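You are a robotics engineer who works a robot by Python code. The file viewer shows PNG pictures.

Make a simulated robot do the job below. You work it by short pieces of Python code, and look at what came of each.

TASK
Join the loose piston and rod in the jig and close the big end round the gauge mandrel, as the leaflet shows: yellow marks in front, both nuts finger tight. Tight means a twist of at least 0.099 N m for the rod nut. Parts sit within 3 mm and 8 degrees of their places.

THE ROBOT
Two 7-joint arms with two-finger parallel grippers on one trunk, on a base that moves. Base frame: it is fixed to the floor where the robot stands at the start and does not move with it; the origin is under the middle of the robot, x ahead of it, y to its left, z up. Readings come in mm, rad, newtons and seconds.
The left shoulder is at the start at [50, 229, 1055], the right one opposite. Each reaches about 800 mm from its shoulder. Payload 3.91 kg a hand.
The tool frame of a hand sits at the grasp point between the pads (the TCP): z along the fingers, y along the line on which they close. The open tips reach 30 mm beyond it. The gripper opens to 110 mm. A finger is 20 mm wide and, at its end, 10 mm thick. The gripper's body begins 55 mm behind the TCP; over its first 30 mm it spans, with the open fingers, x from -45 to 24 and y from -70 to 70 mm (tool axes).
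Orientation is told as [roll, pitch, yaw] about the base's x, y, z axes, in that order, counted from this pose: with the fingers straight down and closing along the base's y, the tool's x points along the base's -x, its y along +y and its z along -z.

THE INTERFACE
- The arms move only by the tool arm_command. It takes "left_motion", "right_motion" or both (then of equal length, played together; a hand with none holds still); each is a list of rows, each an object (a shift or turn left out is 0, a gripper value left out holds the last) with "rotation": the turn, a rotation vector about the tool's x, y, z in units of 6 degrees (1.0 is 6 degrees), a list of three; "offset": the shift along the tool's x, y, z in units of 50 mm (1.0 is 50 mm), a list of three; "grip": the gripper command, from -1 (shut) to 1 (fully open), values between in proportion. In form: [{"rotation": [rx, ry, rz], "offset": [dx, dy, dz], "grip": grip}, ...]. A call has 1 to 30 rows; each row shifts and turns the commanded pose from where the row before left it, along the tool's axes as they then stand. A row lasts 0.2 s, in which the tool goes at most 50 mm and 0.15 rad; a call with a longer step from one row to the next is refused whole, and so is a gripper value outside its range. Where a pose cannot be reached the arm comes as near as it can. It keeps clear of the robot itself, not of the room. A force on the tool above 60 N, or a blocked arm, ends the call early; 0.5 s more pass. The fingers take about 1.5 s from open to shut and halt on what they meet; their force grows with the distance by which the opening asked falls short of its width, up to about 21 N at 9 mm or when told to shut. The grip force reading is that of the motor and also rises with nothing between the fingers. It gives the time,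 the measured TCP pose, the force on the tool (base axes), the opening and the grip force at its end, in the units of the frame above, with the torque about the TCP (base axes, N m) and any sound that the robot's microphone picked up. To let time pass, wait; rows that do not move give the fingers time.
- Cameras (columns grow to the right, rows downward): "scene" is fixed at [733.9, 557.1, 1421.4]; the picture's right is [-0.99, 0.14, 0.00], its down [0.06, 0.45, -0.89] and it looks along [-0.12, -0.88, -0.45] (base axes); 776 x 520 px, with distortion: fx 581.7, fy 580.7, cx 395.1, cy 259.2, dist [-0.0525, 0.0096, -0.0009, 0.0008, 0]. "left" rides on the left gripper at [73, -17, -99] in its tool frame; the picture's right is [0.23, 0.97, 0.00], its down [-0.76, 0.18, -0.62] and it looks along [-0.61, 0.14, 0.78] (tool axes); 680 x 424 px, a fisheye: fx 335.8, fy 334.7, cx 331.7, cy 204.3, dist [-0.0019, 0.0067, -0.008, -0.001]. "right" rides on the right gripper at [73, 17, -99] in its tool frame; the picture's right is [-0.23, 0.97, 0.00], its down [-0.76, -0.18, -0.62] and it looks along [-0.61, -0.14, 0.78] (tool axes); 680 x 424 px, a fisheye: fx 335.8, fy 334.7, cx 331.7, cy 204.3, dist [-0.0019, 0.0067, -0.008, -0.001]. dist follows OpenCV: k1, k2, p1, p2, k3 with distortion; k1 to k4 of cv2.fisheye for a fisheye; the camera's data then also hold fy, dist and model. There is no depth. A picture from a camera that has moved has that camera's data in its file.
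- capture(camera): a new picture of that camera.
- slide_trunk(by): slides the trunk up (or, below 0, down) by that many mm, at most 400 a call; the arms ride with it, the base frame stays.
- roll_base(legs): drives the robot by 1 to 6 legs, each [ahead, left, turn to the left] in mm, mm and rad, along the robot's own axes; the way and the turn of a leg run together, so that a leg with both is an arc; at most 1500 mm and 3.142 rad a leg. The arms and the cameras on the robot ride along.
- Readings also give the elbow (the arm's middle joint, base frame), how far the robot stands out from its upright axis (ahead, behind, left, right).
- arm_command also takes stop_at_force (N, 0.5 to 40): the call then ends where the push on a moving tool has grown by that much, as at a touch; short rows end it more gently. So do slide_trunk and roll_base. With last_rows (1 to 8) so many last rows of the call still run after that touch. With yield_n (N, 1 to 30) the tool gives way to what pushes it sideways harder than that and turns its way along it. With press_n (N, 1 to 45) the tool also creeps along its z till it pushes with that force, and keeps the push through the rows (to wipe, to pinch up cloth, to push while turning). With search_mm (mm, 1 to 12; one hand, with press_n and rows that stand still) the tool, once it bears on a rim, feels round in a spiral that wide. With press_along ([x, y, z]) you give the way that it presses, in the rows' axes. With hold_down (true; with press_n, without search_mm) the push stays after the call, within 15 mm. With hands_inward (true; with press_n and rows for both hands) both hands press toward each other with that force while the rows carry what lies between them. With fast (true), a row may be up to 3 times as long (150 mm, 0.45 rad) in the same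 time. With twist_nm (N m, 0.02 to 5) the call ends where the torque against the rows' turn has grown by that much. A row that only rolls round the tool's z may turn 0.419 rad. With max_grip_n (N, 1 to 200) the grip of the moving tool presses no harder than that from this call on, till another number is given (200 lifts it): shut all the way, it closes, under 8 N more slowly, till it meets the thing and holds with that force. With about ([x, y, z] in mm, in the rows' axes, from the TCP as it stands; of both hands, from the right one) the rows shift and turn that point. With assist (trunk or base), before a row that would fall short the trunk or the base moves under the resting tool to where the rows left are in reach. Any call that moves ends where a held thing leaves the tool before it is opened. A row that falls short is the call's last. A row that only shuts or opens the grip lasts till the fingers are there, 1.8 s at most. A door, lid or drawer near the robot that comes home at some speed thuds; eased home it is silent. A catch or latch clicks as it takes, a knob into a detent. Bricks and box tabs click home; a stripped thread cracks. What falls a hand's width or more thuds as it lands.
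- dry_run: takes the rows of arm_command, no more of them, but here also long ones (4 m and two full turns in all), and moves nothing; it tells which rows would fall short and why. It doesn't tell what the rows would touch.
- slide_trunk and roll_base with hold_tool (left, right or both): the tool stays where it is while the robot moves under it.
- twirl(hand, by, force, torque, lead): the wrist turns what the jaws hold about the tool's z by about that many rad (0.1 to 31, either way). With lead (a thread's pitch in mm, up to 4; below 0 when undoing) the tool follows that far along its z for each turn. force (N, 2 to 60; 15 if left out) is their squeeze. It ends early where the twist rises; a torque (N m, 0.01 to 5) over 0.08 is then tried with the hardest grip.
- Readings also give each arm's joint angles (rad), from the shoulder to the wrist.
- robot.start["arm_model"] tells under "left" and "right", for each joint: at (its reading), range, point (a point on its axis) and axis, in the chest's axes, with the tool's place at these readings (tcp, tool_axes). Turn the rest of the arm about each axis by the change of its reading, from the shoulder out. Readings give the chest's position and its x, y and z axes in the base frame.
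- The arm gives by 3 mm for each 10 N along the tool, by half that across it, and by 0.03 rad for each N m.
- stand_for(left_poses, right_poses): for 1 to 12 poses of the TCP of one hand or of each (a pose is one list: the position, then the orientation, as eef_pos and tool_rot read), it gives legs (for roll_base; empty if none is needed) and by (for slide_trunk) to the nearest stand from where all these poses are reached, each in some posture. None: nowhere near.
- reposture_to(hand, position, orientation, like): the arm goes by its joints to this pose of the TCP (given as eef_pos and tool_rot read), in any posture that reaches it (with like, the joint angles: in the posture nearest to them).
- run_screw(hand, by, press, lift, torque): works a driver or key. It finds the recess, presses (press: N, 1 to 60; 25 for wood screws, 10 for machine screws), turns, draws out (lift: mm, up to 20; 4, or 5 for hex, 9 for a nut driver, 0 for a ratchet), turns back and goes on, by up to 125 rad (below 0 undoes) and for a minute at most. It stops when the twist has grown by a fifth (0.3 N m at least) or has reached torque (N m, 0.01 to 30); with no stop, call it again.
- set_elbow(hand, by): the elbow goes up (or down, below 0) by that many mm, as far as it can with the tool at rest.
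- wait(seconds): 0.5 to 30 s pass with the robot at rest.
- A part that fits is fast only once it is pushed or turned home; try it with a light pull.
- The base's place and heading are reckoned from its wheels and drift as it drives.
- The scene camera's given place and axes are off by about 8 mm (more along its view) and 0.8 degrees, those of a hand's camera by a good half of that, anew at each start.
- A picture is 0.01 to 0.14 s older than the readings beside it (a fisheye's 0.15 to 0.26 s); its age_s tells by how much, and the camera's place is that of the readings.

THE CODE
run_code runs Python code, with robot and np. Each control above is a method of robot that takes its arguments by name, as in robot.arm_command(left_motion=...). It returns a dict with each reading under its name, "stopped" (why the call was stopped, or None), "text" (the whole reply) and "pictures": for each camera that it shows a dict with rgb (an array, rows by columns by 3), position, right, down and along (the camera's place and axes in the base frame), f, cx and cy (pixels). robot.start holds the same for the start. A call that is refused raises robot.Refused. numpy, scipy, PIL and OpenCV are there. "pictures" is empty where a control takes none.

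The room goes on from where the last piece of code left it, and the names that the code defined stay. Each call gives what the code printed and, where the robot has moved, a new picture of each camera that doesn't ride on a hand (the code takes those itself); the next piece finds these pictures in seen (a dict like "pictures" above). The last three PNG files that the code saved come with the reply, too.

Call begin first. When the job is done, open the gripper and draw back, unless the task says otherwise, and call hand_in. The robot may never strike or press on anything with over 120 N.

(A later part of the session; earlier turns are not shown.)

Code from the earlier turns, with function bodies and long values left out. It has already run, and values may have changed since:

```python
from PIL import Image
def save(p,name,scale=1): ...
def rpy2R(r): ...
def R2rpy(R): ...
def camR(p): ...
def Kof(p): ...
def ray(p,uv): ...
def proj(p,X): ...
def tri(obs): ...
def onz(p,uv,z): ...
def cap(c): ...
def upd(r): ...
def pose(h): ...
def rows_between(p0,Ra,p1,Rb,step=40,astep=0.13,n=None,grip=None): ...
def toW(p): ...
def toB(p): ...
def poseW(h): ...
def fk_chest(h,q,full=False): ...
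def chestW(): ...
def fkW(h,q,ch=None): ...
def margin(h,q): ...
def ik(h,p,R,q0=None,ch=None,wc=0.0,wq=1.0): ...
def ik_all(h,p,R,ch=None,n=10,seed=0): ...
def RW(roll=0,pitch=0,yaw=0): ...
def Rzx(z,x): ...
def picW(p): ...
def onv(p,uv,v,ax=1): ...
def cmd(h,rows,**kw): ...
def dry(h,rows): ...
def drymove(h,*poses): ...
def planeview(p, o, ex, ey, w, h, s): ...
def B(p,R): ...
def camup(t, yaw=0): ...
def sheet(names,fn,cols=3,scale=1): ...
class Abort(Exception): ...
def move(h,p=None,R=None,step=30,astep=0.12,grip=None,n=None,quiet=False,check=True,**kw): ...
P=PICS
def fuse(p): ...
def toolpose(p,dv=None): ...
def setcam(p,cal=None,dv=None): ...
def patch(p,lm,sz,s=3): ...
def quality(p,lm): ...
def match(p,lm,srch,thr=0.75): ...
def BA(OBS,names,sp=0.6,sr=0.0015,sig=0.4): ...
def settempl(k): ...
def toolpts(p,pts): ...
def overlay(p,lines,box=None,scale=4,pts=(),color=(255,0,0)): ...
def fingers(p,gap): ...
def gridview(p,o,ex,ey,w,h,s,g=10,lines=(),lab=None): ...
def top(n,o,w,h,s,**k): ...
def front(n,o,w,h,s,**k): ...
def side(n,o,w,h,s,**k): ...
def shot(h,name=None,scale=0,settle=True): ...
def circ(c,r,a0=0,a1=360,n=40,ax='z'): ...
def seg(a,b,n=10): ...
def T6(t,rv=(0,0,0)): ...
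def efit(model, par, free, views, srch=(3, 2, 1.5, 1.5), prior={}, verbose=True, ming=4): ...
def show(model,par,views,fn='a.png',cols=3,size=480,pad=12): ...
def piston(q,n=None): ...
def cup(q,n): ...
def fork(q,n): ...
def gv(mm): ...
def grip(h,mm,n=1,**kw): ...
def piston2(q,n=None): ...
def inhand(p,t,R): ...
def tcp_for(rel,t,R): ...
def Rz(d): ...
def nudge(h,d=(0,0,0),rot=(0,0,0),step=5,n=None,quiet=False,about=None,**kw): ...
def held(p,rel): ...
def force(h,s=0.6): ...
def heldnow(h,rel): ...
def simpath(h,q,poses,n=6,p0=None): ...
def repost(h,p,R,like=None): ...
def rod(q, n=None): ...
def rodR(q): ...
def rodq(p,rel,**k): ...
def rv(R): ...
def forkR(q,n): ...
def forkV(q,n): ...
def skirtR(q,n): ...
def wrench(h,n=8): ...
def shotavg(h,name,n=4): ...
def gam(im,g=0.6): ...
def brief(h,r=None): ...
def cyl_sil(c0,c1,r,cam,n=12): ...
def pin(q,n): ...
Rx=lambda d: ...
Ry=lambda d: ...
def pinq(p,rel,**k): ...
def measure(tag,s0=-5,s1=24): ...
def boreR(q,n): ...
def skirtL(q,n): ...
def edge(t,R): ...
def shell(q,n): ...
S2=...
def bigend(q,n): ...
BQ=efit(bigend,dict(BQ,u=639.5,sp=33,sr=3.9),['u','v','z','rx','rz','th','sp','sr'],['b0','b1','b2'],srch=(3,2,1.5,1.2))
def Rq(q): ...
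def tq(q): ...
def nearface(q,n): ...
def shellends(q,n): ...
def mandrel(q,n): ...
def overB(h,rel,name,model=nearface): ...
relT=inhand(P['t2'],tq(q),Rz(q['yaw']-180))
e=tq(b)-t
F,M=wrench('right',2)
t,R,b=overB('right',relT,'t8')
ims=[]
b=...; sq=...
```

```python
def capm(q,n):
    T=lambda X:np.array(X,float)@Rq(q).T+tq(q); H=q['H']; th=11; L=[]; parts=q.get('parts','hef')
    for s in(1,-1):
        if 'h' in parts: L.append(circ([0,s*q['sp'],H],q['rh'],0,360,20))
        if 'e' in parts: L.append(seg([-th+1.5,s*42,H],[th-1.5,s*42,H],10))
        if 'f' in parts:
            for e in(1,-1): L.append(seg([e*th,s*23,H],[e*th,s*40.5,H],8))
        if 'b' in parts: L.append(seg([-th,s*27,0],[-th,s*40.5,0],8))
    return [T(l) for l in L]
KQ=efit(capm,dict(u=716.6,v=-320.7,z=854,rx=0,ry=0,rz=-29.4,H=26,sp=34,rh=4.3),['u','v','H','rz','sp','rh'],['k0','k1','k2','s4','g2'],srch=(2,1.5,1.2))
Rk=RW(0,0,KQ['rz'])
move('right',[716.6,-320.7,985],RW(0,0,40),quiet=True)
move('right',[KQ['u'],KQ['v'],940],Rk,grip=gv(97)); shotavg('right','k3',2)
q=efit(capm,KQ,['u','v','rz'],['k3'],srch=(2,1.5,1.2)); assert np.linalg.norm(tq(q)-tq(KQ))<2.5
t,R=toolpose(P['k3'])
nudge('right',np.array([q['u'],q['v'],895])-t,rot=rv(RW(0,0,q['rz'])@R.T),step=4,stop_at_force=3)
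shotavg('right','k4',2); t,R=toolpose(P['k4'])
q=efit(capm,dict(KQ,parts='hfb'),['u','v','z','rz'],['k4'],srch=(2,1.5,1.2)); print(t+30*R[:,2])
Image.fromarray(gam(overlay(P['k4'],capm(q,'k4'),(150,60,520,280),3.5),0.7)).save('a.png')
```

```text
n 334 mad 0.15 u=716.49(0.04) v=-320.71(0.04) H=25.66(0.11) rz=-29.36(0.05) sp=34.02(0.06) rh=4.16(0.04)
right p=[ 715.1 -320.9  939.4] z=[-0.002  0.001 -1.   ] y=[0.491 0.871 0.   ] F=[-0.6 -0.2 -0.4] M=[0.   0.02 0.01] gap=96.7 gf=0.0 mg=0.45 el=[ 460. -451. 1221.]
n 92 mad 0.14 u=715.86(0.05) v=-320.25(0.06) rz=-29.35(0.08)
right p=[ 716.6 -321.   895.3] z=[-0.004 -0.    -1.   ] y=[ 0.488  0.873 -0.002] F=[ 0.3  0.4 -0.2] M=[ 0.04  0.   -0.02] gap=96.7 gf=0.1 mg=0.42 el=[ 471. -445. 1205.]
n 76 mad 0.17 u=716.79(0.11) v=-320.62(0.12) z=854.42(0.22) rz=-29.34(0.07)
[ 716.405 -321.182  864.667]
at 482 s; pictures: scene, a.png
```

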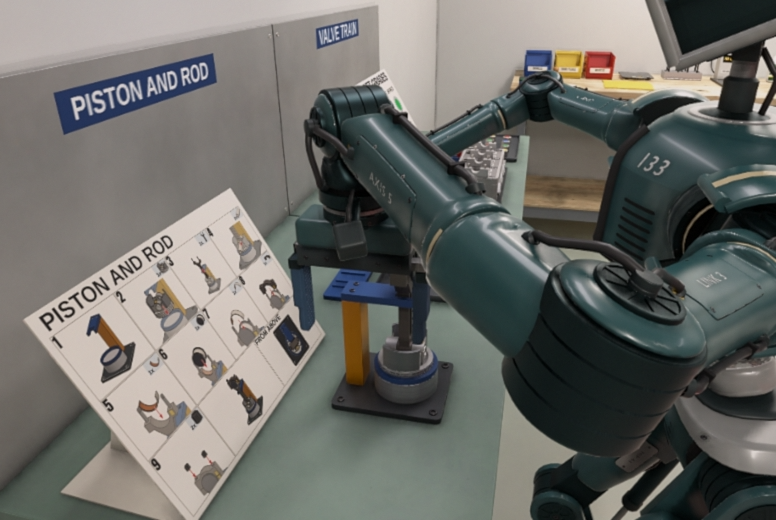

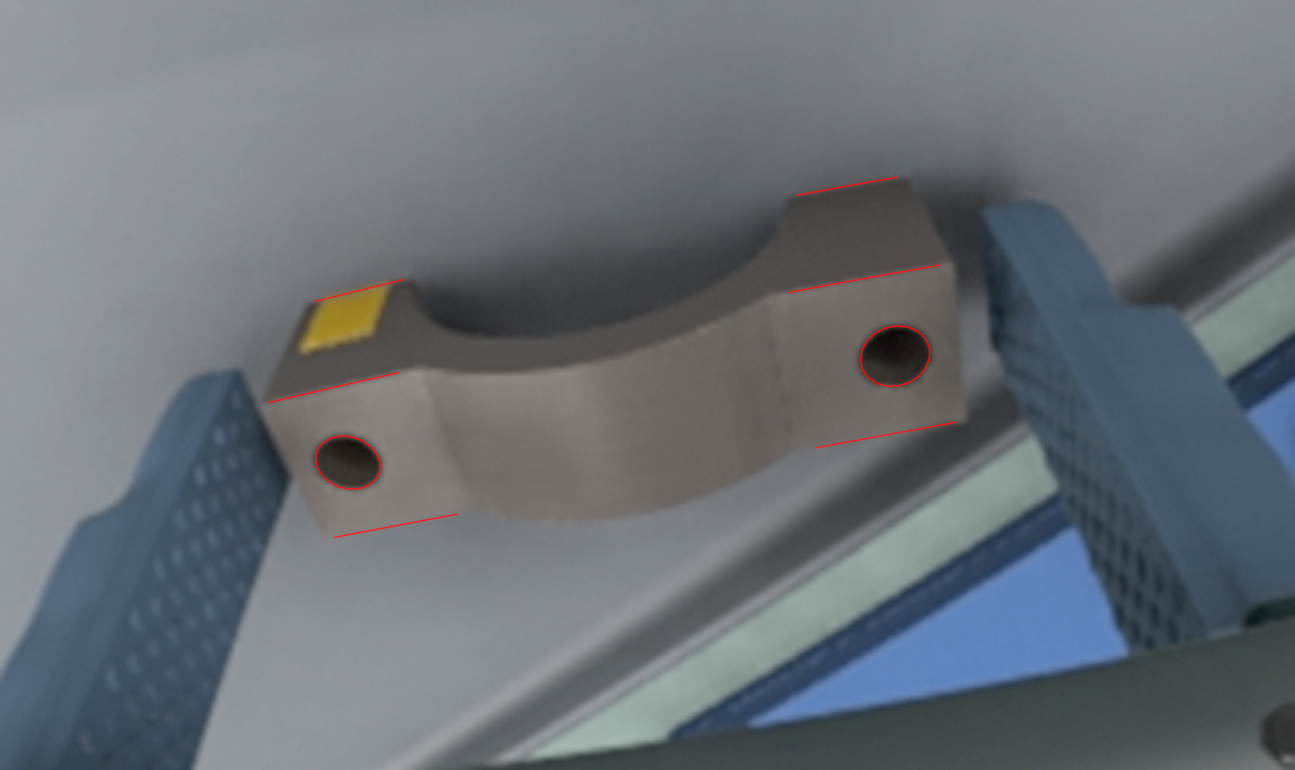

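```python
nudge('right',[0.4,0.55,0],quiet=True)
grip('right',89,max_grip_n=200); grip('right',0); print(force('right'))
shotavg('right','k5',3)
q5=efit(capm,dict(KQ,parts='hfb'),['u','v','z','rz','rx'],['k5'],srch=(2,1.5,1.2))
relK=inhand(P['k5'],tq(q5),Rz(q5['rz'])); print(relK)
nudge('right',[0,0,50],step=6); print(force('right'))
move('left',[645,225,1140],Rx(-52)@RW(0,0,-90))
move('right',[690,-250,1080],RW(0,0,-10))
move('right',[650,-110,1175],RW(0,0,0))
move('right',*tcp_for(relK,tq(BQ)+[0,0,55],Rq(BQ)),step=20)
shotavg('right','k6',2); shotavg('left','k6l',2)
t,R=held(P['k6'],relK); r_=rv(R); kq=dict(KQ,u=t[0],v=t[1],z=t[2],rx=r_[0],ry=r_[1],rz=r_[2],parts='hfb'); print(t,r_)
sheet([gam(overlay(P['k6'],capm(kq,'k6')+bigend(dict(BQ,parts='s'),'k6'),(180,20,500,260),2.6),0.7),gam(overlay(P['k6l'],capm(kq,'k6l')+bigend(dict(BQ,parts='s'),'k6l'),(220,20,440,260),2.6),0.7)],'a.png',2)
```

```text
right p=[ 718.9 -320.5  894.9] z=[-0.004 -0.    -1.   ] y=[ 0.488  0.873 -0.002] F=[ 0.1  0.1 -1.1] M=[0.01 0.   0.02] gap=88.9 gf=0.1 mg=0.42 el=[ 469. -446. 1204.]
right p=[ 718.9 -320.5  895. ] z=[-0.004 -0.    -1.   ] y=[ 0.488  0.873 -0.002] F=[-0.1  0.2  0.1] M=[ 0.   -0.01 -0.01] gap=83.5 gf=21.5 mg=0.42 el=[ 469. -446. 1204.]
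[ 0.145 -0.212  0.25 ]
n 82 mad 0.17 u=716.42(0.11) v=-320.33(0.21) z=854.02(0.25) rz=-29.47(0.27) rx=-0.28(0.49)
(array([ 0.446,  0.087, 40.691]), array([[-1.   , -0.004,  0.003],
       [-0.004,  1.   , -0.001],
       [-0.003, -0.001, -1.   ]]))
right p=[ 716.5 -319.5  945.5] z=[-0.004  0.    -1.   ] y=[ 0.488  0.873 -0.002] F=[ 0.4  0.3 -2.1] M=[-0.03  0.03 -0.01] gap=83.5 gf=21.1 mg=0.43 el=[ 460. -449. 1223.]
[-0.014  0.037 -2.01 ]
left p=[ 645.3  224.4 1139.4] z=[-0.001 -0.789 -0.615] y=[ 1.    -0.001 -0.001] F=[-0.1  0.4  0.2] M=[ 0.02 -0.02  0.  ] gap=109.4 gf=0.1 mg=0.49 el=[ 404.  536. 1187.]
right p=[ 689.7 -250.4 1079.6] z=[ 0.006 -0.    -1.   ] y=[0.184 0.983 0.001] F=[-0.4 -0.4 -2.5] M=[-0.01 -0.01 -0.01] gap=83.5 gf=21.5 mg=0.48 el=[ 455. -435. 1273.]
right p=[ 649.5 -109.6 1176.6] z=[-0.002 -0.002 -1.   ] y=[-0.003  1.    -0.002] F=[-0.2  0.2 -1.2] M=[ 0.07 -0.02  0.  ] gap=83.5 gf=21.2 mg=0.37 el=[ 487. -363. 1334.]
right p=[ 638.8   84.2 1166.9] z=[-0.004 -0.004 -1.   ] y=[ 0.004  1.    -0.004] F=[-0.1  0.7 -3.3] M=[ 0.01 -0.01  0.01] gap=83.5 gf=20.5 mg=0.45 el=[ 536. -198. 1352.]
[ 637.166   83.625 1125.596] [-0.104  0.061 -0.516]
at 497 s; pictures: scene, a.png
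```

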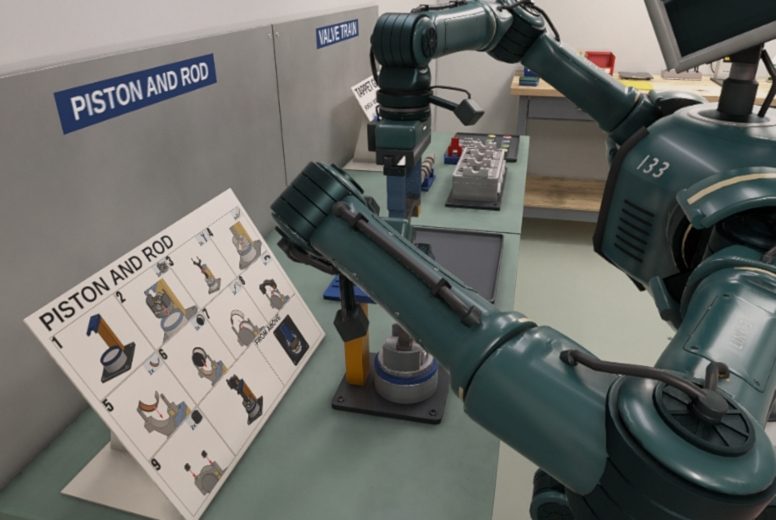

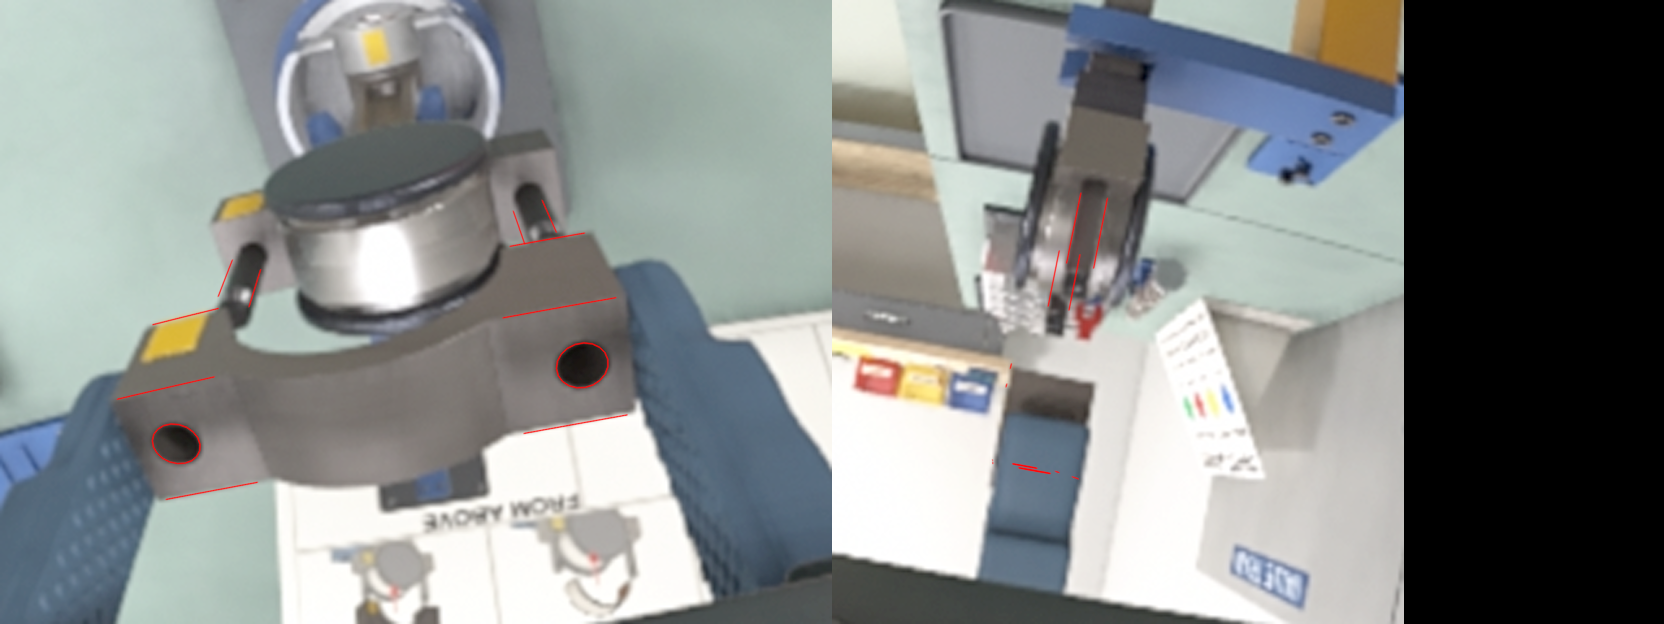

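```python
def rodfront(q,n):
    T=lambda X:np.array(X,float)@Rq(q).T+tq(q); L=[]
    for s in(1,-1):
        L+=[T(seg([-11,s*42,-16],[-11,s*42,-2],8)),T(seg([-11,s*30,0],[-11,s*40.5,0],8)),T(seg([-9,s*42,0],[0,s*42,0],6)),T(seg([-11,s*31,-18],[-11,s*40.5,-18],6))]
    return L
def endface(q,n):
    T=lambda X:np.array(X,float)@Rq(q).T+tq(q)
    z0,z1=q['zz']
    return [T(seg([e*11,42,z0],[e*11,42,z1],8)) for e in(1,-1)]+[T(seg([-9,42,q['ze']],[9,42,q['ze']],10))]
def capmeas(tag,showit=True):
    a=shotavg('right',tag,2); shotavg('left',tag+'l',2)
    t,R=held(a,relK); r_=rv(R); kq=dict(KQ,u=t[0],v=t[1],z=t[2],rx=r_[0],ry=r_[1],rz=r_[2],parts='hfb')
    b=efit(rodfront,BQ,['u','v','rz'],[tag],srch=(3,2,1.5,1.2))
    cl=efit(endface,dict(kq,zz=(1,9),ze=0),['u','z'],[tag+'l'],srch=(2.5,1.5,1.2))
    bl=efit(endface,dict(BQ,zz=(-16,-2),ze=0),['u','z'],[tag+'l'],srch=(2.5,1.5,1.2))
    endu=lambda q:(Rq(q)@[0,42,0]+tq(q))[0]
    print('cap',t,r_,'| right cam err',tq(b)-t,'drz',b['rz']-r_[2],'| left cam du(left end)',endu(bl)-endu(cl),'dz',bl['z']-cl['z'])
    if showit: sheet([gam(overlay(P[tag],capm(kq,tag)+rodfront(b,tag),(180,40,500,260),2.6),0.7),gam(overlay(P[tag+'l'],endface(cl,0)+endface(bl,0),(250,40,400,190),3.8),0.7)],'a.png',2)
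    return t,R,b,endu(bl)-endu(cl),bl['z']-cl['z']
nudge('right',[0.8,0.8,1108.5-t[2]],rot=(-0.2,0,-0.3),about=t,step=3,stop_at_force=3)
t,R,b,du,dz=capmeas('k7')
```

```text
right p=[ 640.8   85.1 1151.2] z=[-0.004 -0.011 -1.   ] y=[ 0.014  1.    -0.011] F=[-0.2 -0.3 -1.7] M=[ 0.01 -0.02  0.02] gap=83.5 gf=21.0 mg=0.45 el=[ 535. -196. 1346.]
n 51 mad 0.17 u=639.20(0.07) v=84.91(0.09) rz=-0.67(0.12)
n 26 mad 0.28 u=638.55(0.12) z=1109.79(0.17)
n 20 mad 0.21 u=638.55(0.14) z=1071.96(0.24)
cap [ 639.243   83.939 1110.016] [-0.528  0.058 -0.943] | right cam err [ -0.045   0.974 -37.816] drz 0.2771057680871766 | left cam du(left end) -0.1031269612745973 dz -37.831341714710106
at 499 s; pictures: scene, a.png
```

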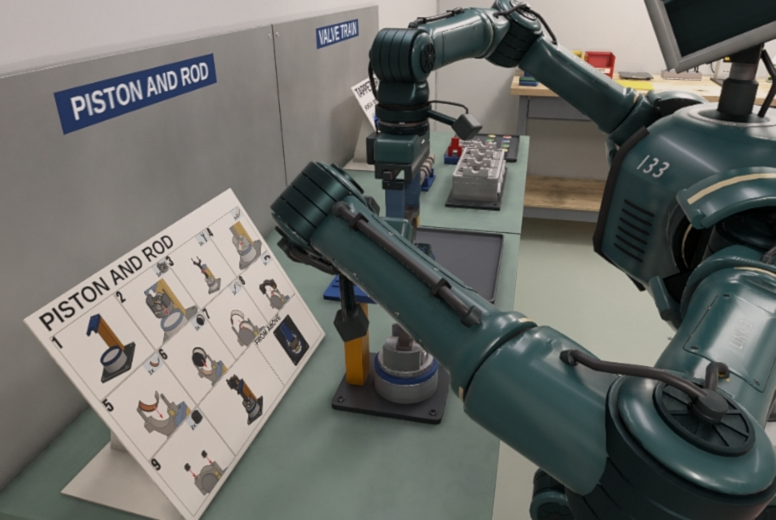

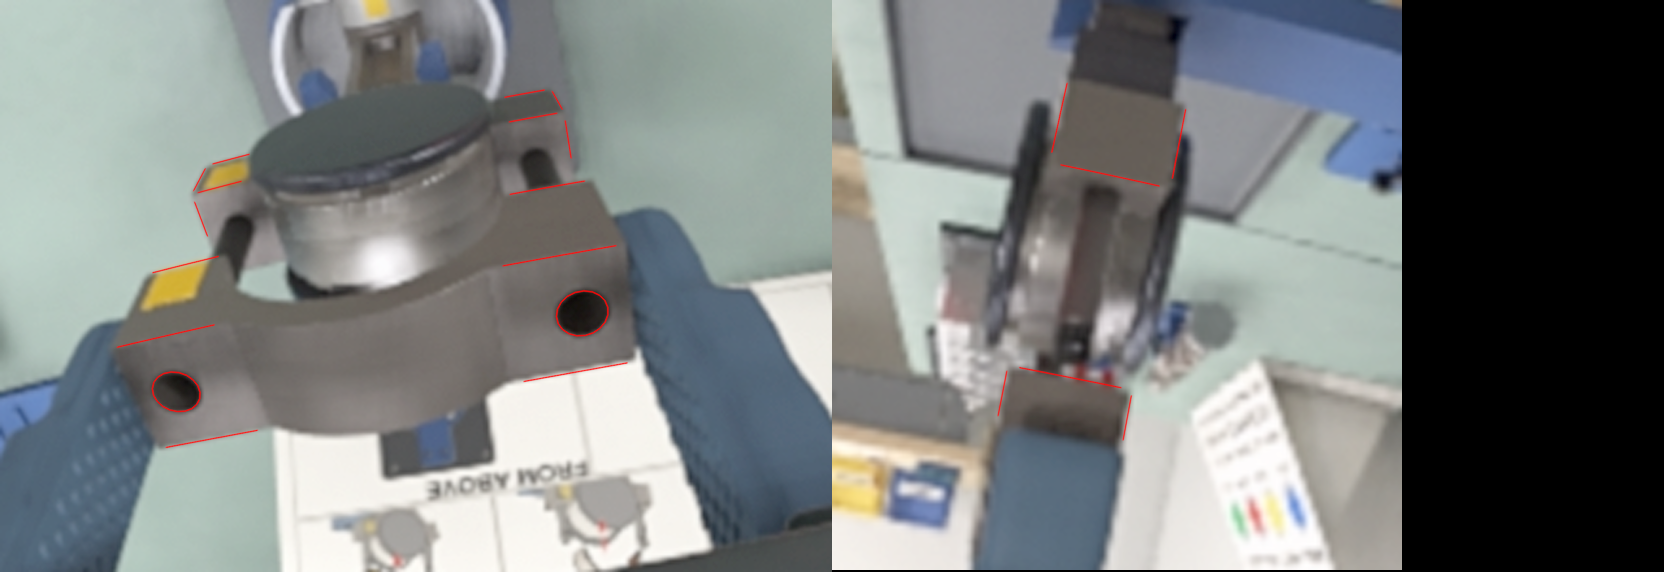

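```python
nudge('right',[0,1.2,-3.5],rot=(0.1,0,0.25),about=t,step=1,stop_at_force=3)
t,R,b,du,dz=capmeas('k8',False)
e=tq(b)-t+[0,0.2,0]; e[0]=0.5*(e[0]+du); print(e)
if np.abs(e[:2]).max()>0.2: nudge('right',[e[0],e[1],0],quiet=True)
r=nudge('right',[0,0,-12],step=0.7,stop_at_force=4); F,M=wrench('right',2); print(F,M)
t,R,b,du,dz=capmeas('k9')
```

```text
right p=[ 639.6   85.5 1147.1] z=[-0.004 -0.011 -1.   ] y=[ 0.014  1.    -0.011] F=[ 0.2  0.2 -1.7] M=[-0.06  0.03 -0.01] gap=83.5 gf=20.8 mg=0.45 el=[ 536. -195. 1343.]
n 56 mad 0.15 u=639.03(0.07) v=85.15(0.08) rz=-0.62(0.12)
n 23 mad 0.31 u=638.85(0.13) z=1105.82(0.20)
n 23 mad 0.29 u=638.61(0.13) z=1073.39(0.26)
cap [ 639.376   85.208 1105.761] [-0.547  0.071 -0.925] | right cam err [ -0.348  -0.057 -33.561] drz 0.30182953010904434 | left cam du(left end) -0.3283603487579967 dz -32.42849725989049
[ -0.338   0.143 -33.561]
right p=[ 640.2   85.4 1134.6] z=[-0.004 -0.011 -1.   ] y=[ 0.014  1.    -0.011] F=[ 0.1  0.  -3. ] M=[ 0.02 -0.02  0.01] gap=83.5 gf=20.9 mg=0.45 el=[ 540. -195. 1343.]
[ 0.18  -0.065 -2.045] [ 0.018 -0.004 -0.005]
n 53 mad 0.16 u=638.67(0.08) v=84.51(0.08) rz=-0.61(0.13)
n 21 mad 0.31 u=637.52(0.17) z=1094.02(0.19)
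n 22 mad 0.22 u=638.52(0.14) z=1073.16(0.20)
cap [ 638.212   85.064 1093.753] [-0.557  0.086 -0.952] | right cam err [  0.461  -0.552 -21.553] drz 0.33769824216248545 | left cam du(left end) 0.8857681687582044 dz -20.86367913303866
at 508 s; pictures: scene, a.png
```

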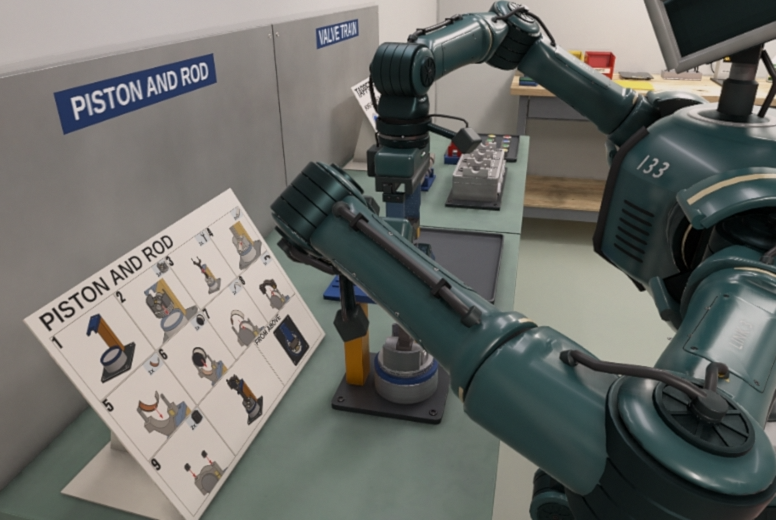

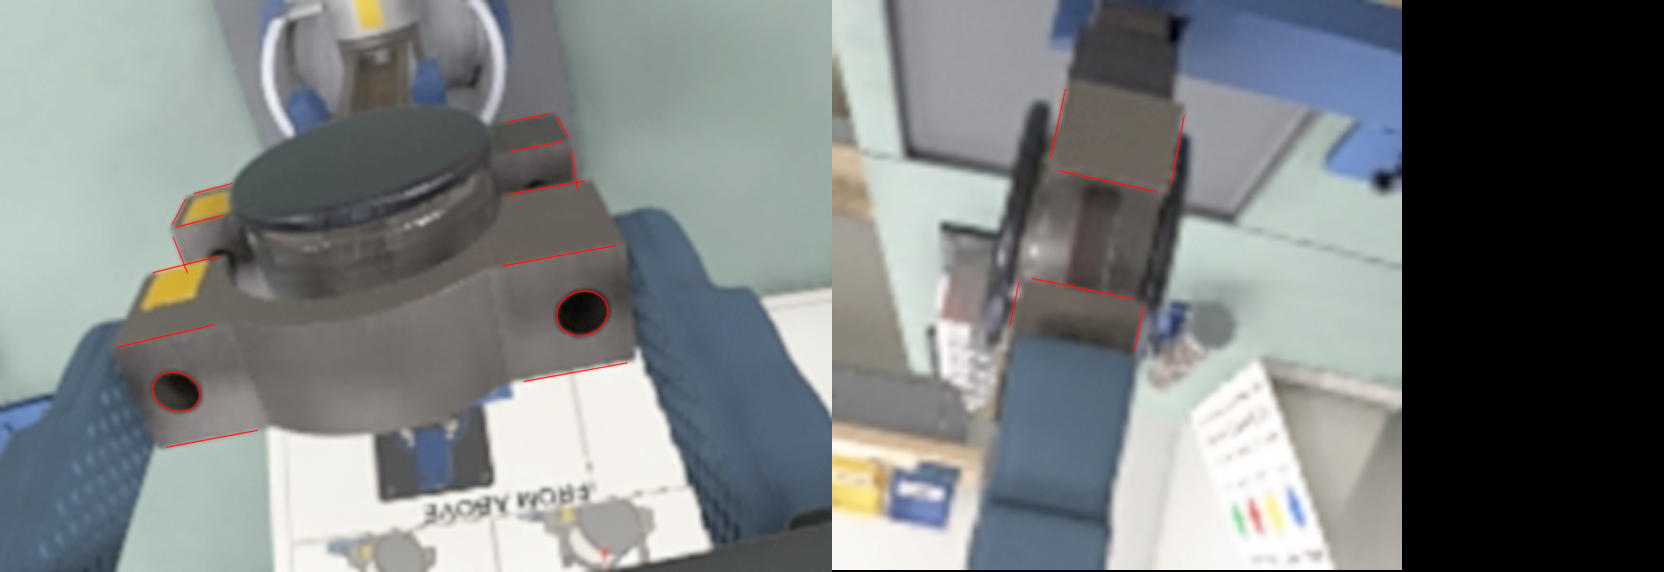

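```python
nudge('right',[0.4,-0.3,0],quiet=True)
r=nudge('right',[0,0,-25],step=0.8,stop_at_force=6); F,M=wrench('right',2); print(F,M)
t,R,b,du,dz=capmeas('k10')
```

```text
right p=[ 640.    84.4 1113.4] z=[-0.004 -0.009 -1.   ] y=[ 0.014  1.    -0.009] F=[0.5 0.6 0.6] M=[ 0.03 -0.01  0.01] gap=83.5 gf=20.8 mg=0.45 el=[ 546. -197. 1332.] STOPPED: stopped in row 30 (right hand): the force on the tool changed by as much as
[0.215 0.473 0.105] [ 0.03 -0.01  0.  ]
n 34 mad 0.15 u=638.68(0.08) v=83.64(0.11) rz=-0.55(0.14)
n 10 mad 0.14 u=636.98(0.15) z=1072.03(0.55)
n 16 mad 0.18 u=638.19(0.13) z=1072.12(0.48)
cap [ 638.664   83.798 1071.851] [-0.464  0.066 -0.988] | right cam err [ 0.015 -0.155  0.349] drz 0.44232931506572526 | left cam du(left end) 1.0741082926576837 dz 0.08275230332856154
at 517 s; pictures: scene, a.png
```

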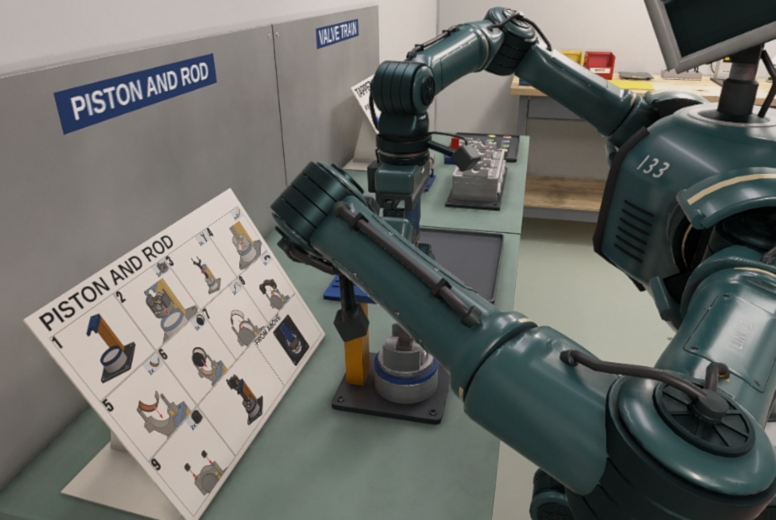

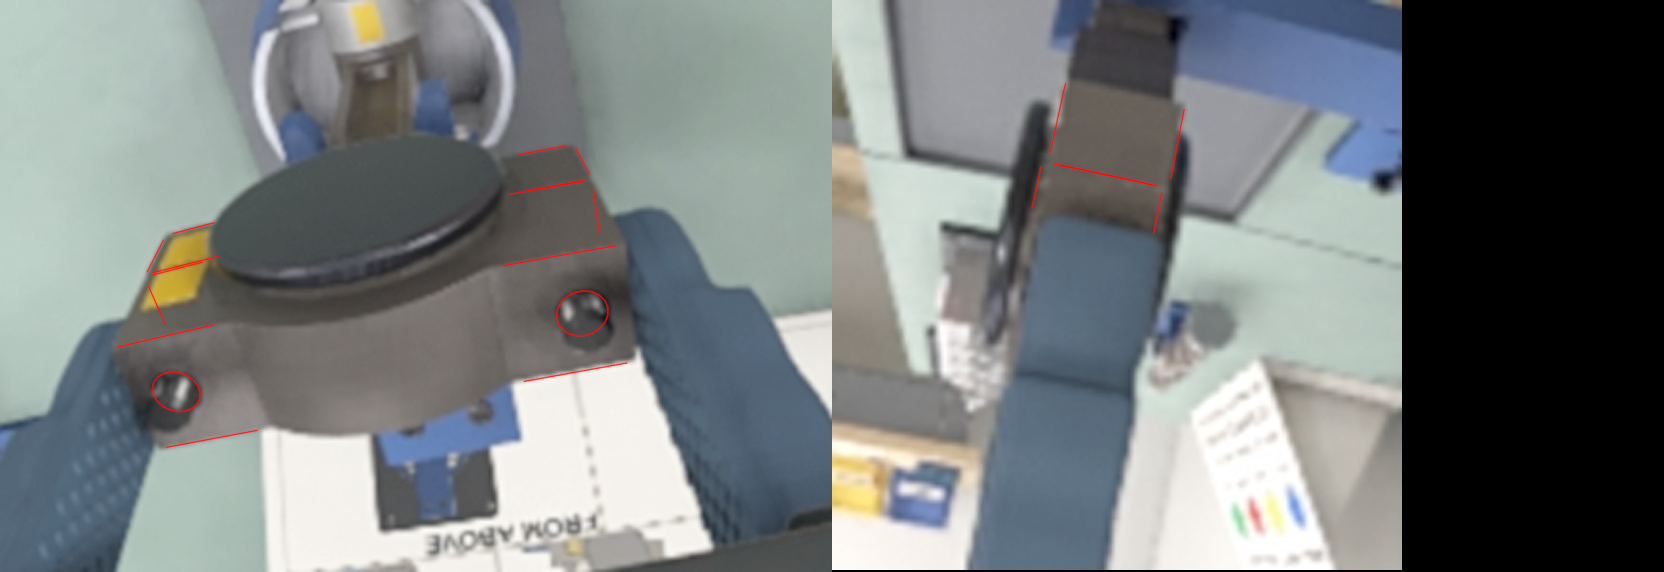

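```python
grip('right',90); grip('right',100)
nudge('right',[0,0,40],step=6,stop_at_force=4)
shotavg('right','k11',3); shotavg('left','k11l',3)
move('right',[590,84,1150],RW(0,-22,0)); shotavg('right','k12',3)
KJ=efit(capm,dict(KQ,u=638.8,v=84.3,z=1072.2,rz=-0.8,rx=-0.4,parts='ef'),['u','v','z','rz'],['k11','k12'],srch=(2,1.5,1.2))
sheet([gam(front('k12',[KJ['u']-11,KJ['v'],1085],100,70,8,g=5),0.6),gam(front('k12',[KJ['u'],KJ['v'],1085],100,70,8,g=5),0.6),gam(side('k11l',[KJ['u'],KJ['v']+34,1085],60,70,8,g=5),0.6)],'a.png',2)
```

```text
right p=[ 640.    84.4 1113.4] z=[-0.004 -0.009 -1.   ] y=[ 0.014  1.    -0.009] F=[0.7 0.1 0.4] M=[0.   0.02 0.  ] gap=89.4 gf=0.2 mg=0.45 el=[ 546. -197. 1332.]
right p=[ 640.1   84.5 1113.4] z=[-0.004 -0.009 -1.   ] y=[ 0.014  1.    -0.009] F=[ 0.1 -0.1 -0.4] M=[-0.01 -0.05  0.01] gap=99.5 gf=0.1 mg=0.45 el=[ 546. -197. 1332.]
right p=[ 639.6   83.6 1154.3] z=[-0.004 -0.009 -1.   ] y=[ 0.01   1.    -0.009] F=[-0.3 -0.2  0.3] M=[ 0.02 -0.   -0.03] gap=99.5 gf=0.0 mg=0.45 el=[ 538. -198. 1342.]
right p=[ 590.6   85.2 1149. ] z=[ 0.376  0.004 -0.926] y=[-0.002  1.     0.004] F=[0.7 0.8 0.1] M=[-0.02 -0.05 -0.01] gap=99.5 gf=0.0 mg=0.48 el=[ 498. -208. 1396.]
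n 76 mad 0.28 u=640.38(0.13) v=84.65(0.18) z=1070.69(0.17) rz=-0.45(0.12)
at 523 s; pictures: scene, a.png
```

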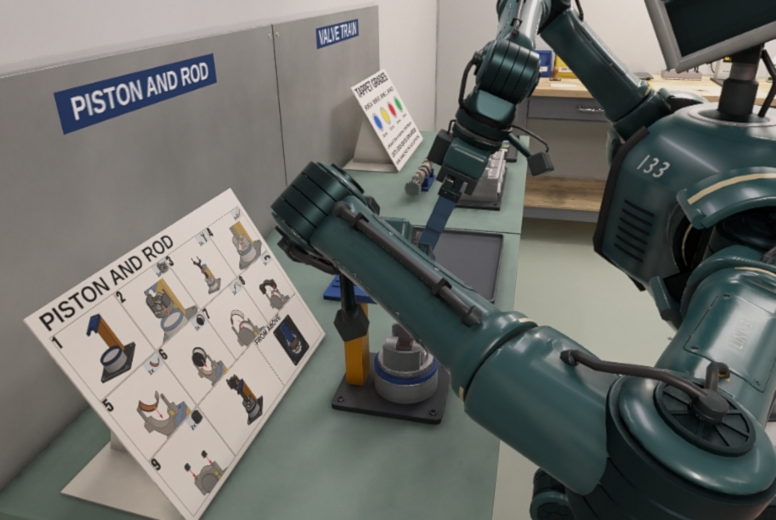

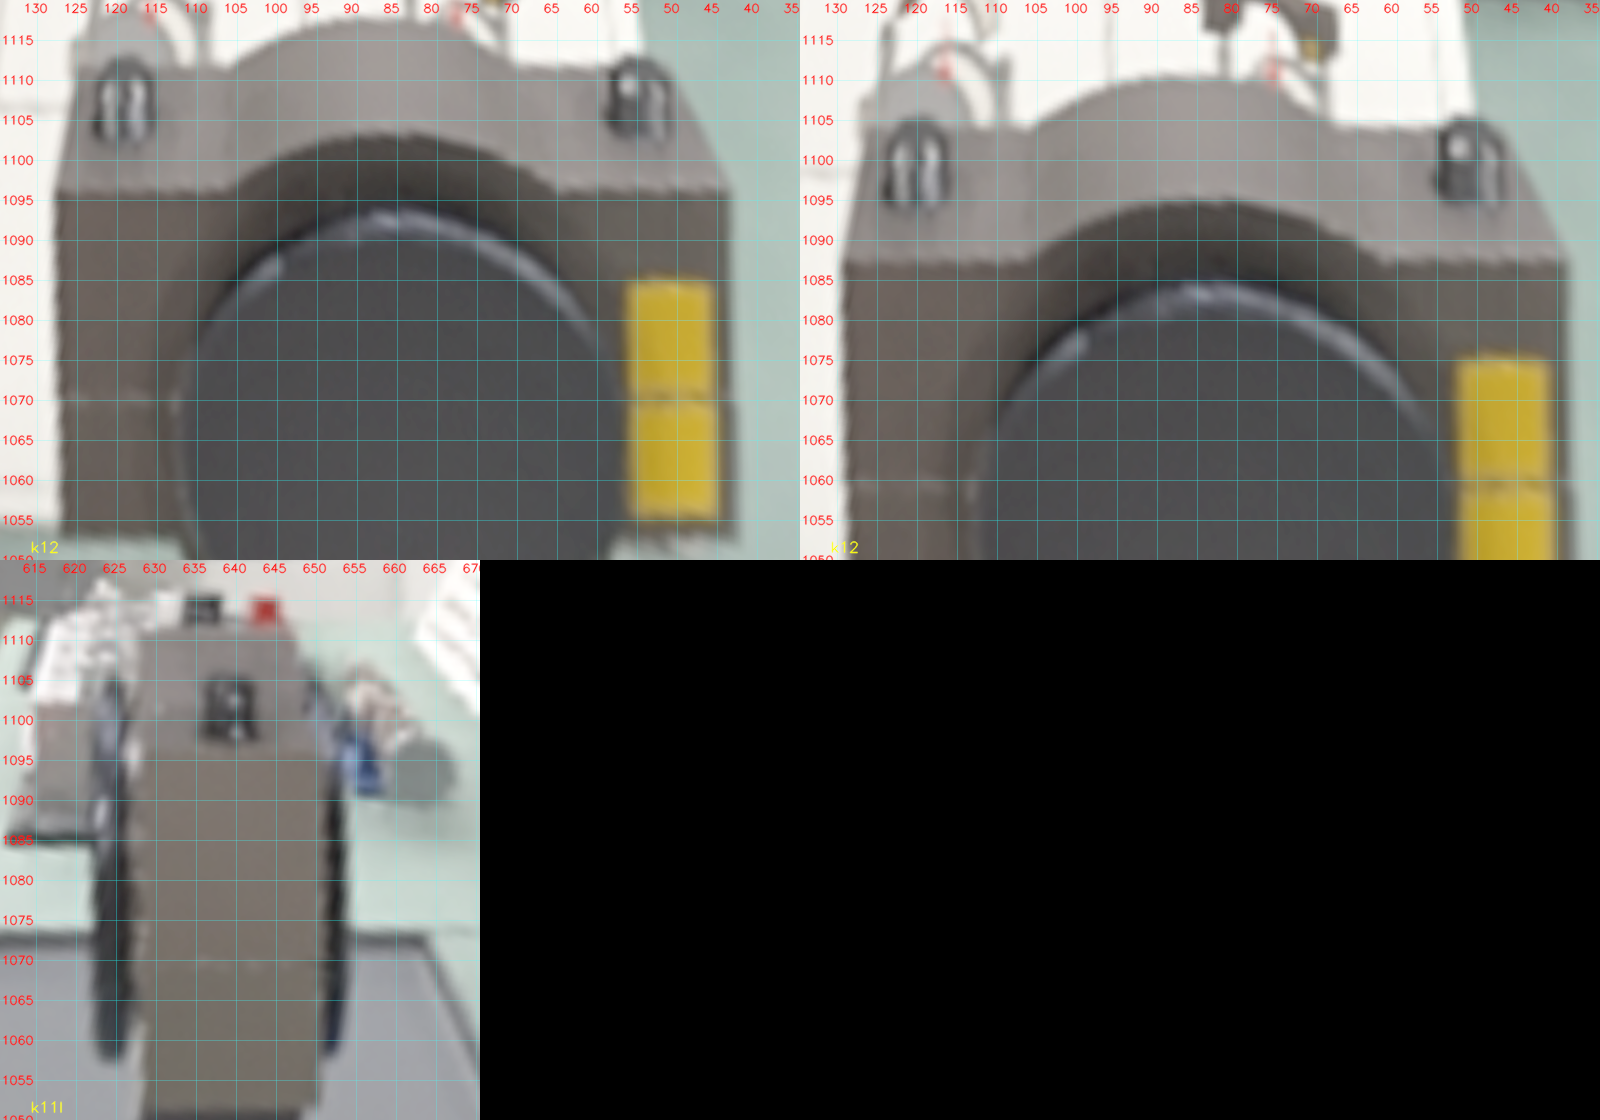

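```python
move('right',[640,-100,1160],RW(0,0,20))
move('right',[760,-330,1000],RW(0,0,20))
move('right',[790,-340,935],RW(0,-15,0),grip=gv(60)); shotavg('right','u0',3)
move('right',[826,-335,945],RW(0,0,60)); shotavg('right','u1',3)
move('right',[826,-325,945],RW(0,0,110)); shotavg('right','u2',3)
sheet([gam(top(n,[828,-340,872],60,45,9,g=5),0.6) for n in('u0','u1','u2')]+[gam(front('u0',[828,-340,870],60,45,9,g=5),0.6),gam(side('u2',[828,-350,870],60,45,9,g=5),0.6)],'a.png',3)
```

```text
right p=[ 639.5  -99.8 1160.1] z=[ 0.004  0.001 -1.   ] y=[-0.342  0.94   0.   ] F=[ 0.4  0.9 -0.4] M=[ 0.    0.02 -0.02] gap=99.5 gf=0.0 mg=0.41 el=[ 493. -364. 1334.]
right p=[ 756.6 -330.7 1000.8] z=[-0.004 -0.001 -1.   ] y=[-0.34  0.94  0.  ] F=[-0.3  0.1  0.4] M=[-0.03  0.01  0.04] gap=99.5 gf=0.1 mg=0.55 el=[ 476. -432. 1235.]
right p=[ 791.8 -340.3  935.8] z=[ 0.263  0.002 -0.965] y=[-0.003  1.     0.001] F=[-0.4  0.2 -0.6] M=[ 0.01 -0.03 -0.01] gap=59.4 gf=0.0 mg=0.54 el=[ 472. -444. 1203.]
right p=[ 827.6 -335.7  944. ] z=[-0.005 -0.003 -1.   ] y=[-0.866  0.499  0.003] F=[ 0.   0.8 -0.2] M=[-0.01 -0.01  0.04] gap=59.4 gf=0.0 mg=0.59 el=[ 535. -371. 1192.]
right p=[ 825.4 -325.1  943.8] z=[ 0.005 -0.004 -1.   ] y=[-0.938 -0.346 -0.003] F=[-0.1  1.  -0.1] M=[0.   0.02 0.  ] gap=59.4 gf=0.2 mg=0.63 el=[ 531. -375. 1189.]
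at 534 s; pictures: scene, a.png
```

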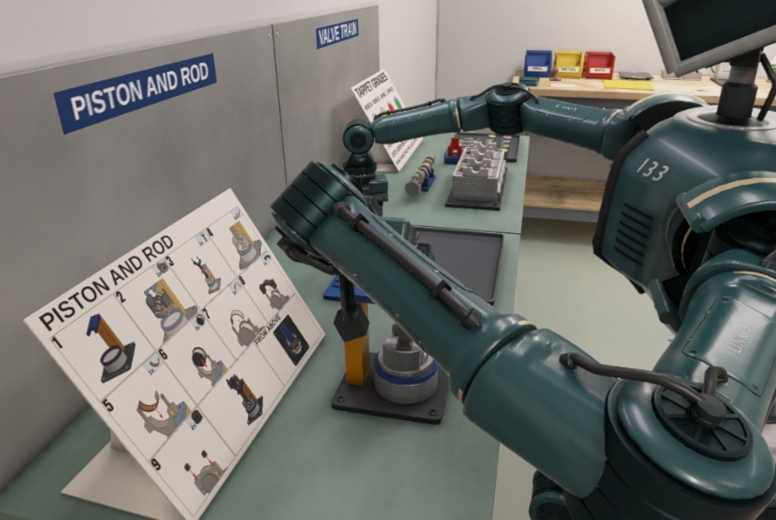

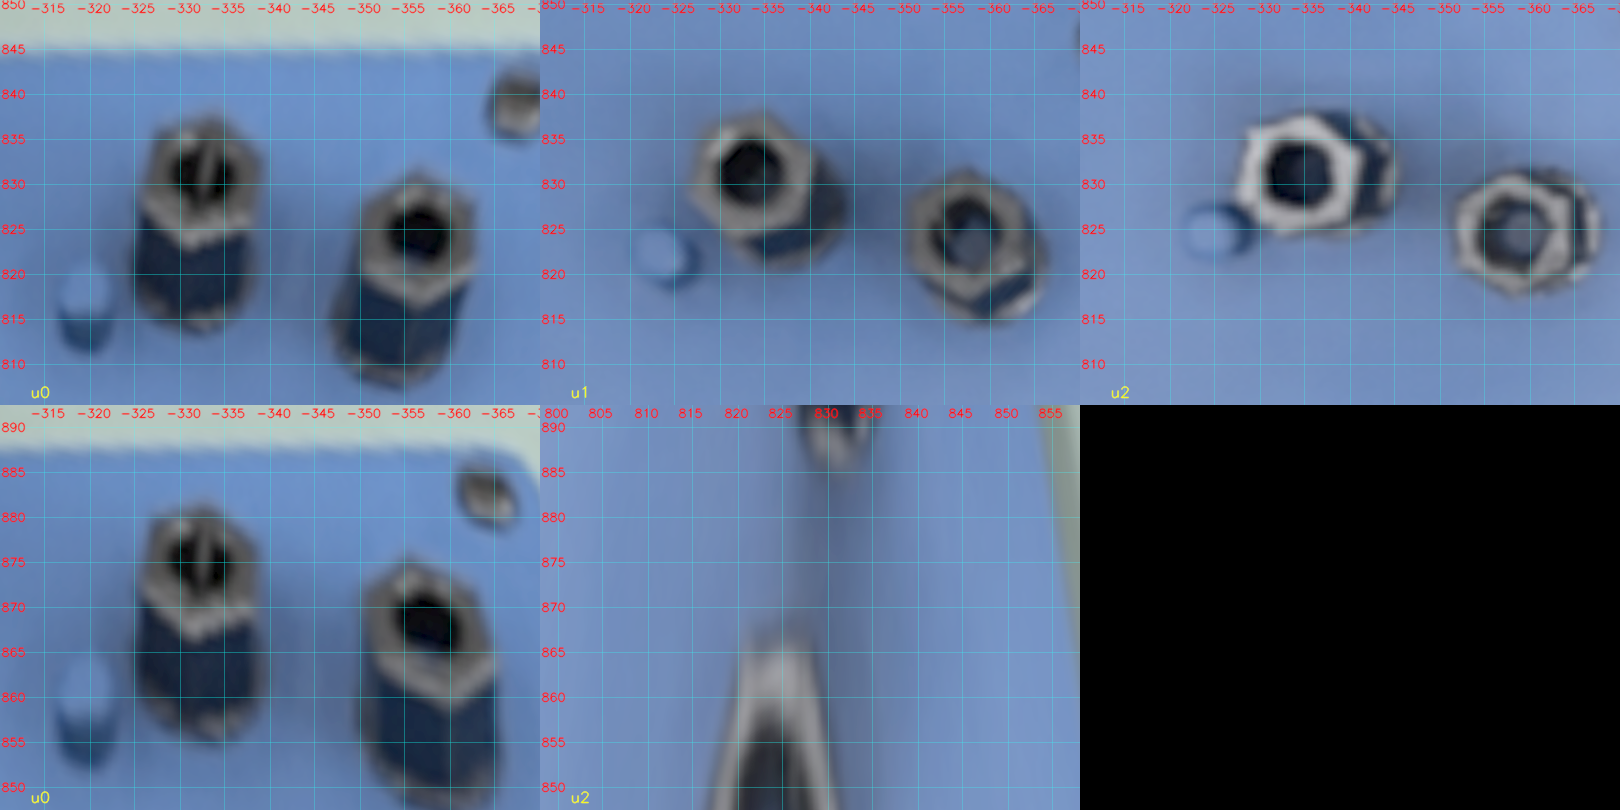

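```python
def nut(q,n):
    T=lambda X:np.array(X,float)@Rq(q).T+tq(q); L=[]; a=q['af']/2; cam=P[n]['position']; c=Rq(q).T@(cam-tq(q)); parts=q.get('parts','xhb')
    if 'x' in parts:
        for k in range(6):
            R=Rz(60*k); L.append(seg(R@[a,-2.4,q['h']-0.3],R@[a,2.4,q['h']-0.3],5))
    if 'h' in parts: L.append(circ([0,0,q['h']],q['rh'],0,360,16))
    an=np.degrees(np.arctan2(c[1],c[0]))
    if 'b' in parts: L.append(circ([0,0,0.3],q['rb'],an-60,an+60,10))
    return [T(l) for l in L]
U0=dict(z=860,rx=0,ry=0,af=12.5,h=12.5,rh=3.7,rb=7)
UA=efit(nut,dict(U0,u=831.3,v=-333.3,rz=22),['u','v','rz','af','h','rh','rb'],['u0','u1','u2'],srch=(2,1.5,1.2))
UB=efit(nut,dict(U0,u=824.8,v=-357.3,rz=32),['u','v','rz','af','h','rh','rb'],['u0','u1','u2'],srch=(2,1.5,1.2))
show(nut,UA,['u0','u1','u2'],'a.png',size=330,pad=8); show(nut,UB,['u0','u1','u2'],'b.png',size=330,pad=8)
```

```text
n 144 mad 0.28 u=831.64(0.09) v=-332.85(0.07) rz=15.90(1.74) af=13.30(0.11) h=10.98(0.15) rh=3.75(0.09) rb=8.28(0.13)
n 141 mad 0.34 u=824.75(0.08) v=-357.03(0.07) rz=31.77(1.86) af=13.17(0.12) h=11.41(0.14) rh=3.83(0.09) rb=7.12(0.14)
at 534 s; pictures: a.png, b.png
```

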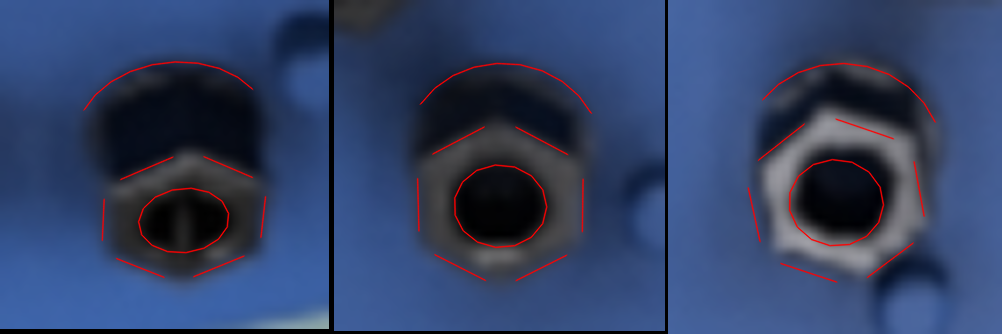

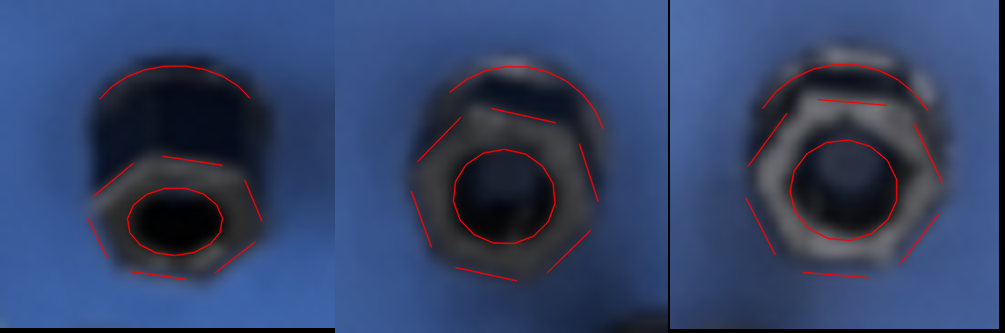

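```python
for U in(UA,UB): U.update(af=13.1,h=11.7,rh=3.8,rb=7.4,z=859.7)
def picknut(U,yaw,tag):
    Rt=RW(0,0,yaw)
    move('right',[U['u'],U['v'],925],Rt,grip=gv(28)); shotavg('right',tag+'a',3)
    q=efit(nut,dict(U,parts='xh'),['u','v','rz'],[tag+'a'],srch=(2.5,1.5,1.2)); assert np.linalg.norm(tq(q)-tq(U))<2.5
    t,R=toolpose(P[tag+'a'])
    nudge('right',np.array([q['u'],q['v'],896])-t,rot=rv(Rt@R.T),step=3,stop_at_force=3)
    for i in range(3):
        shotavg('right',tag+'b',3); t,R=toolpose(P[tag+'b'])
        q=efit(nut,dict(U,parts='xh'),['u','v','rz'],[tag+'b'],srch=(2.5,1.5,1.2)); tip=t+30*R[:,2]; e=tq(q)+[0,0,6.3]-tip; print(tip,e,R.T@e)
        if np.abs(e).max()<0.35: break
        if i<2: nudge('right',e*0.9,quiet=True)
    return q
q=picknut(UA,106,'ua')
Image.fromarray(gam(overlay(P['uab'],nut(q,'uab')+fingers(P['uab'],28),(280,110,400,210),7),0.6)).save('a.png')
```

```text
right p=[ 830.7 -334.1  925.2] z=[ 0.002  0.006 -1.   ] y=[-0.961 -0.277 -0.003] F=[ 0.2  0.1 -0.1] M=[0.   0.   0.01] gap=27.4 gf=0.0 mg=0.64 el=[ 537. -372. 1177.]
n 30 mad 0.36 u=831.60(0.11) v=-334.50(0.15) rz=26.59(4.90)
right p=[ 833.3 -334.5  899. ] z=[-0.    -0.002 -1.   ] y=[-0.961 -0.276  0.001] F=[ 0.3 -1.   0.1] M=[-0.05 -0.02 -0.02] gap=27.4 gf=0.0 mg=0.65 el=[ 543. -359. 1161.]
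n 39 mad 0.33 u=831.21(0.08) v=-333.73(0.10) rz=18.42(2.41)
[ 832.618 -334.134  868.006] [-1.405  0.409 -2.006] [-0.785  1.239  2.004]
n 32 mad 0.56 u=830.94(0.13) v=-333.69(0.14) rz=18.22(3.68)
[ 830.242 -334.192  866.067] [ 0.695  0.504 -0.067] [-0.294 -0.806  0.066]
n 32 mad 0.42 u=830.80(0.11) v=-333.42(0.12) rz=19.27(3.40)
[ 831.165 -334.093  866.503] [-0.365  0.676 -0.503] [-0.752  0.165  0.501]
at 540 s; pictures: scene, a.png
```

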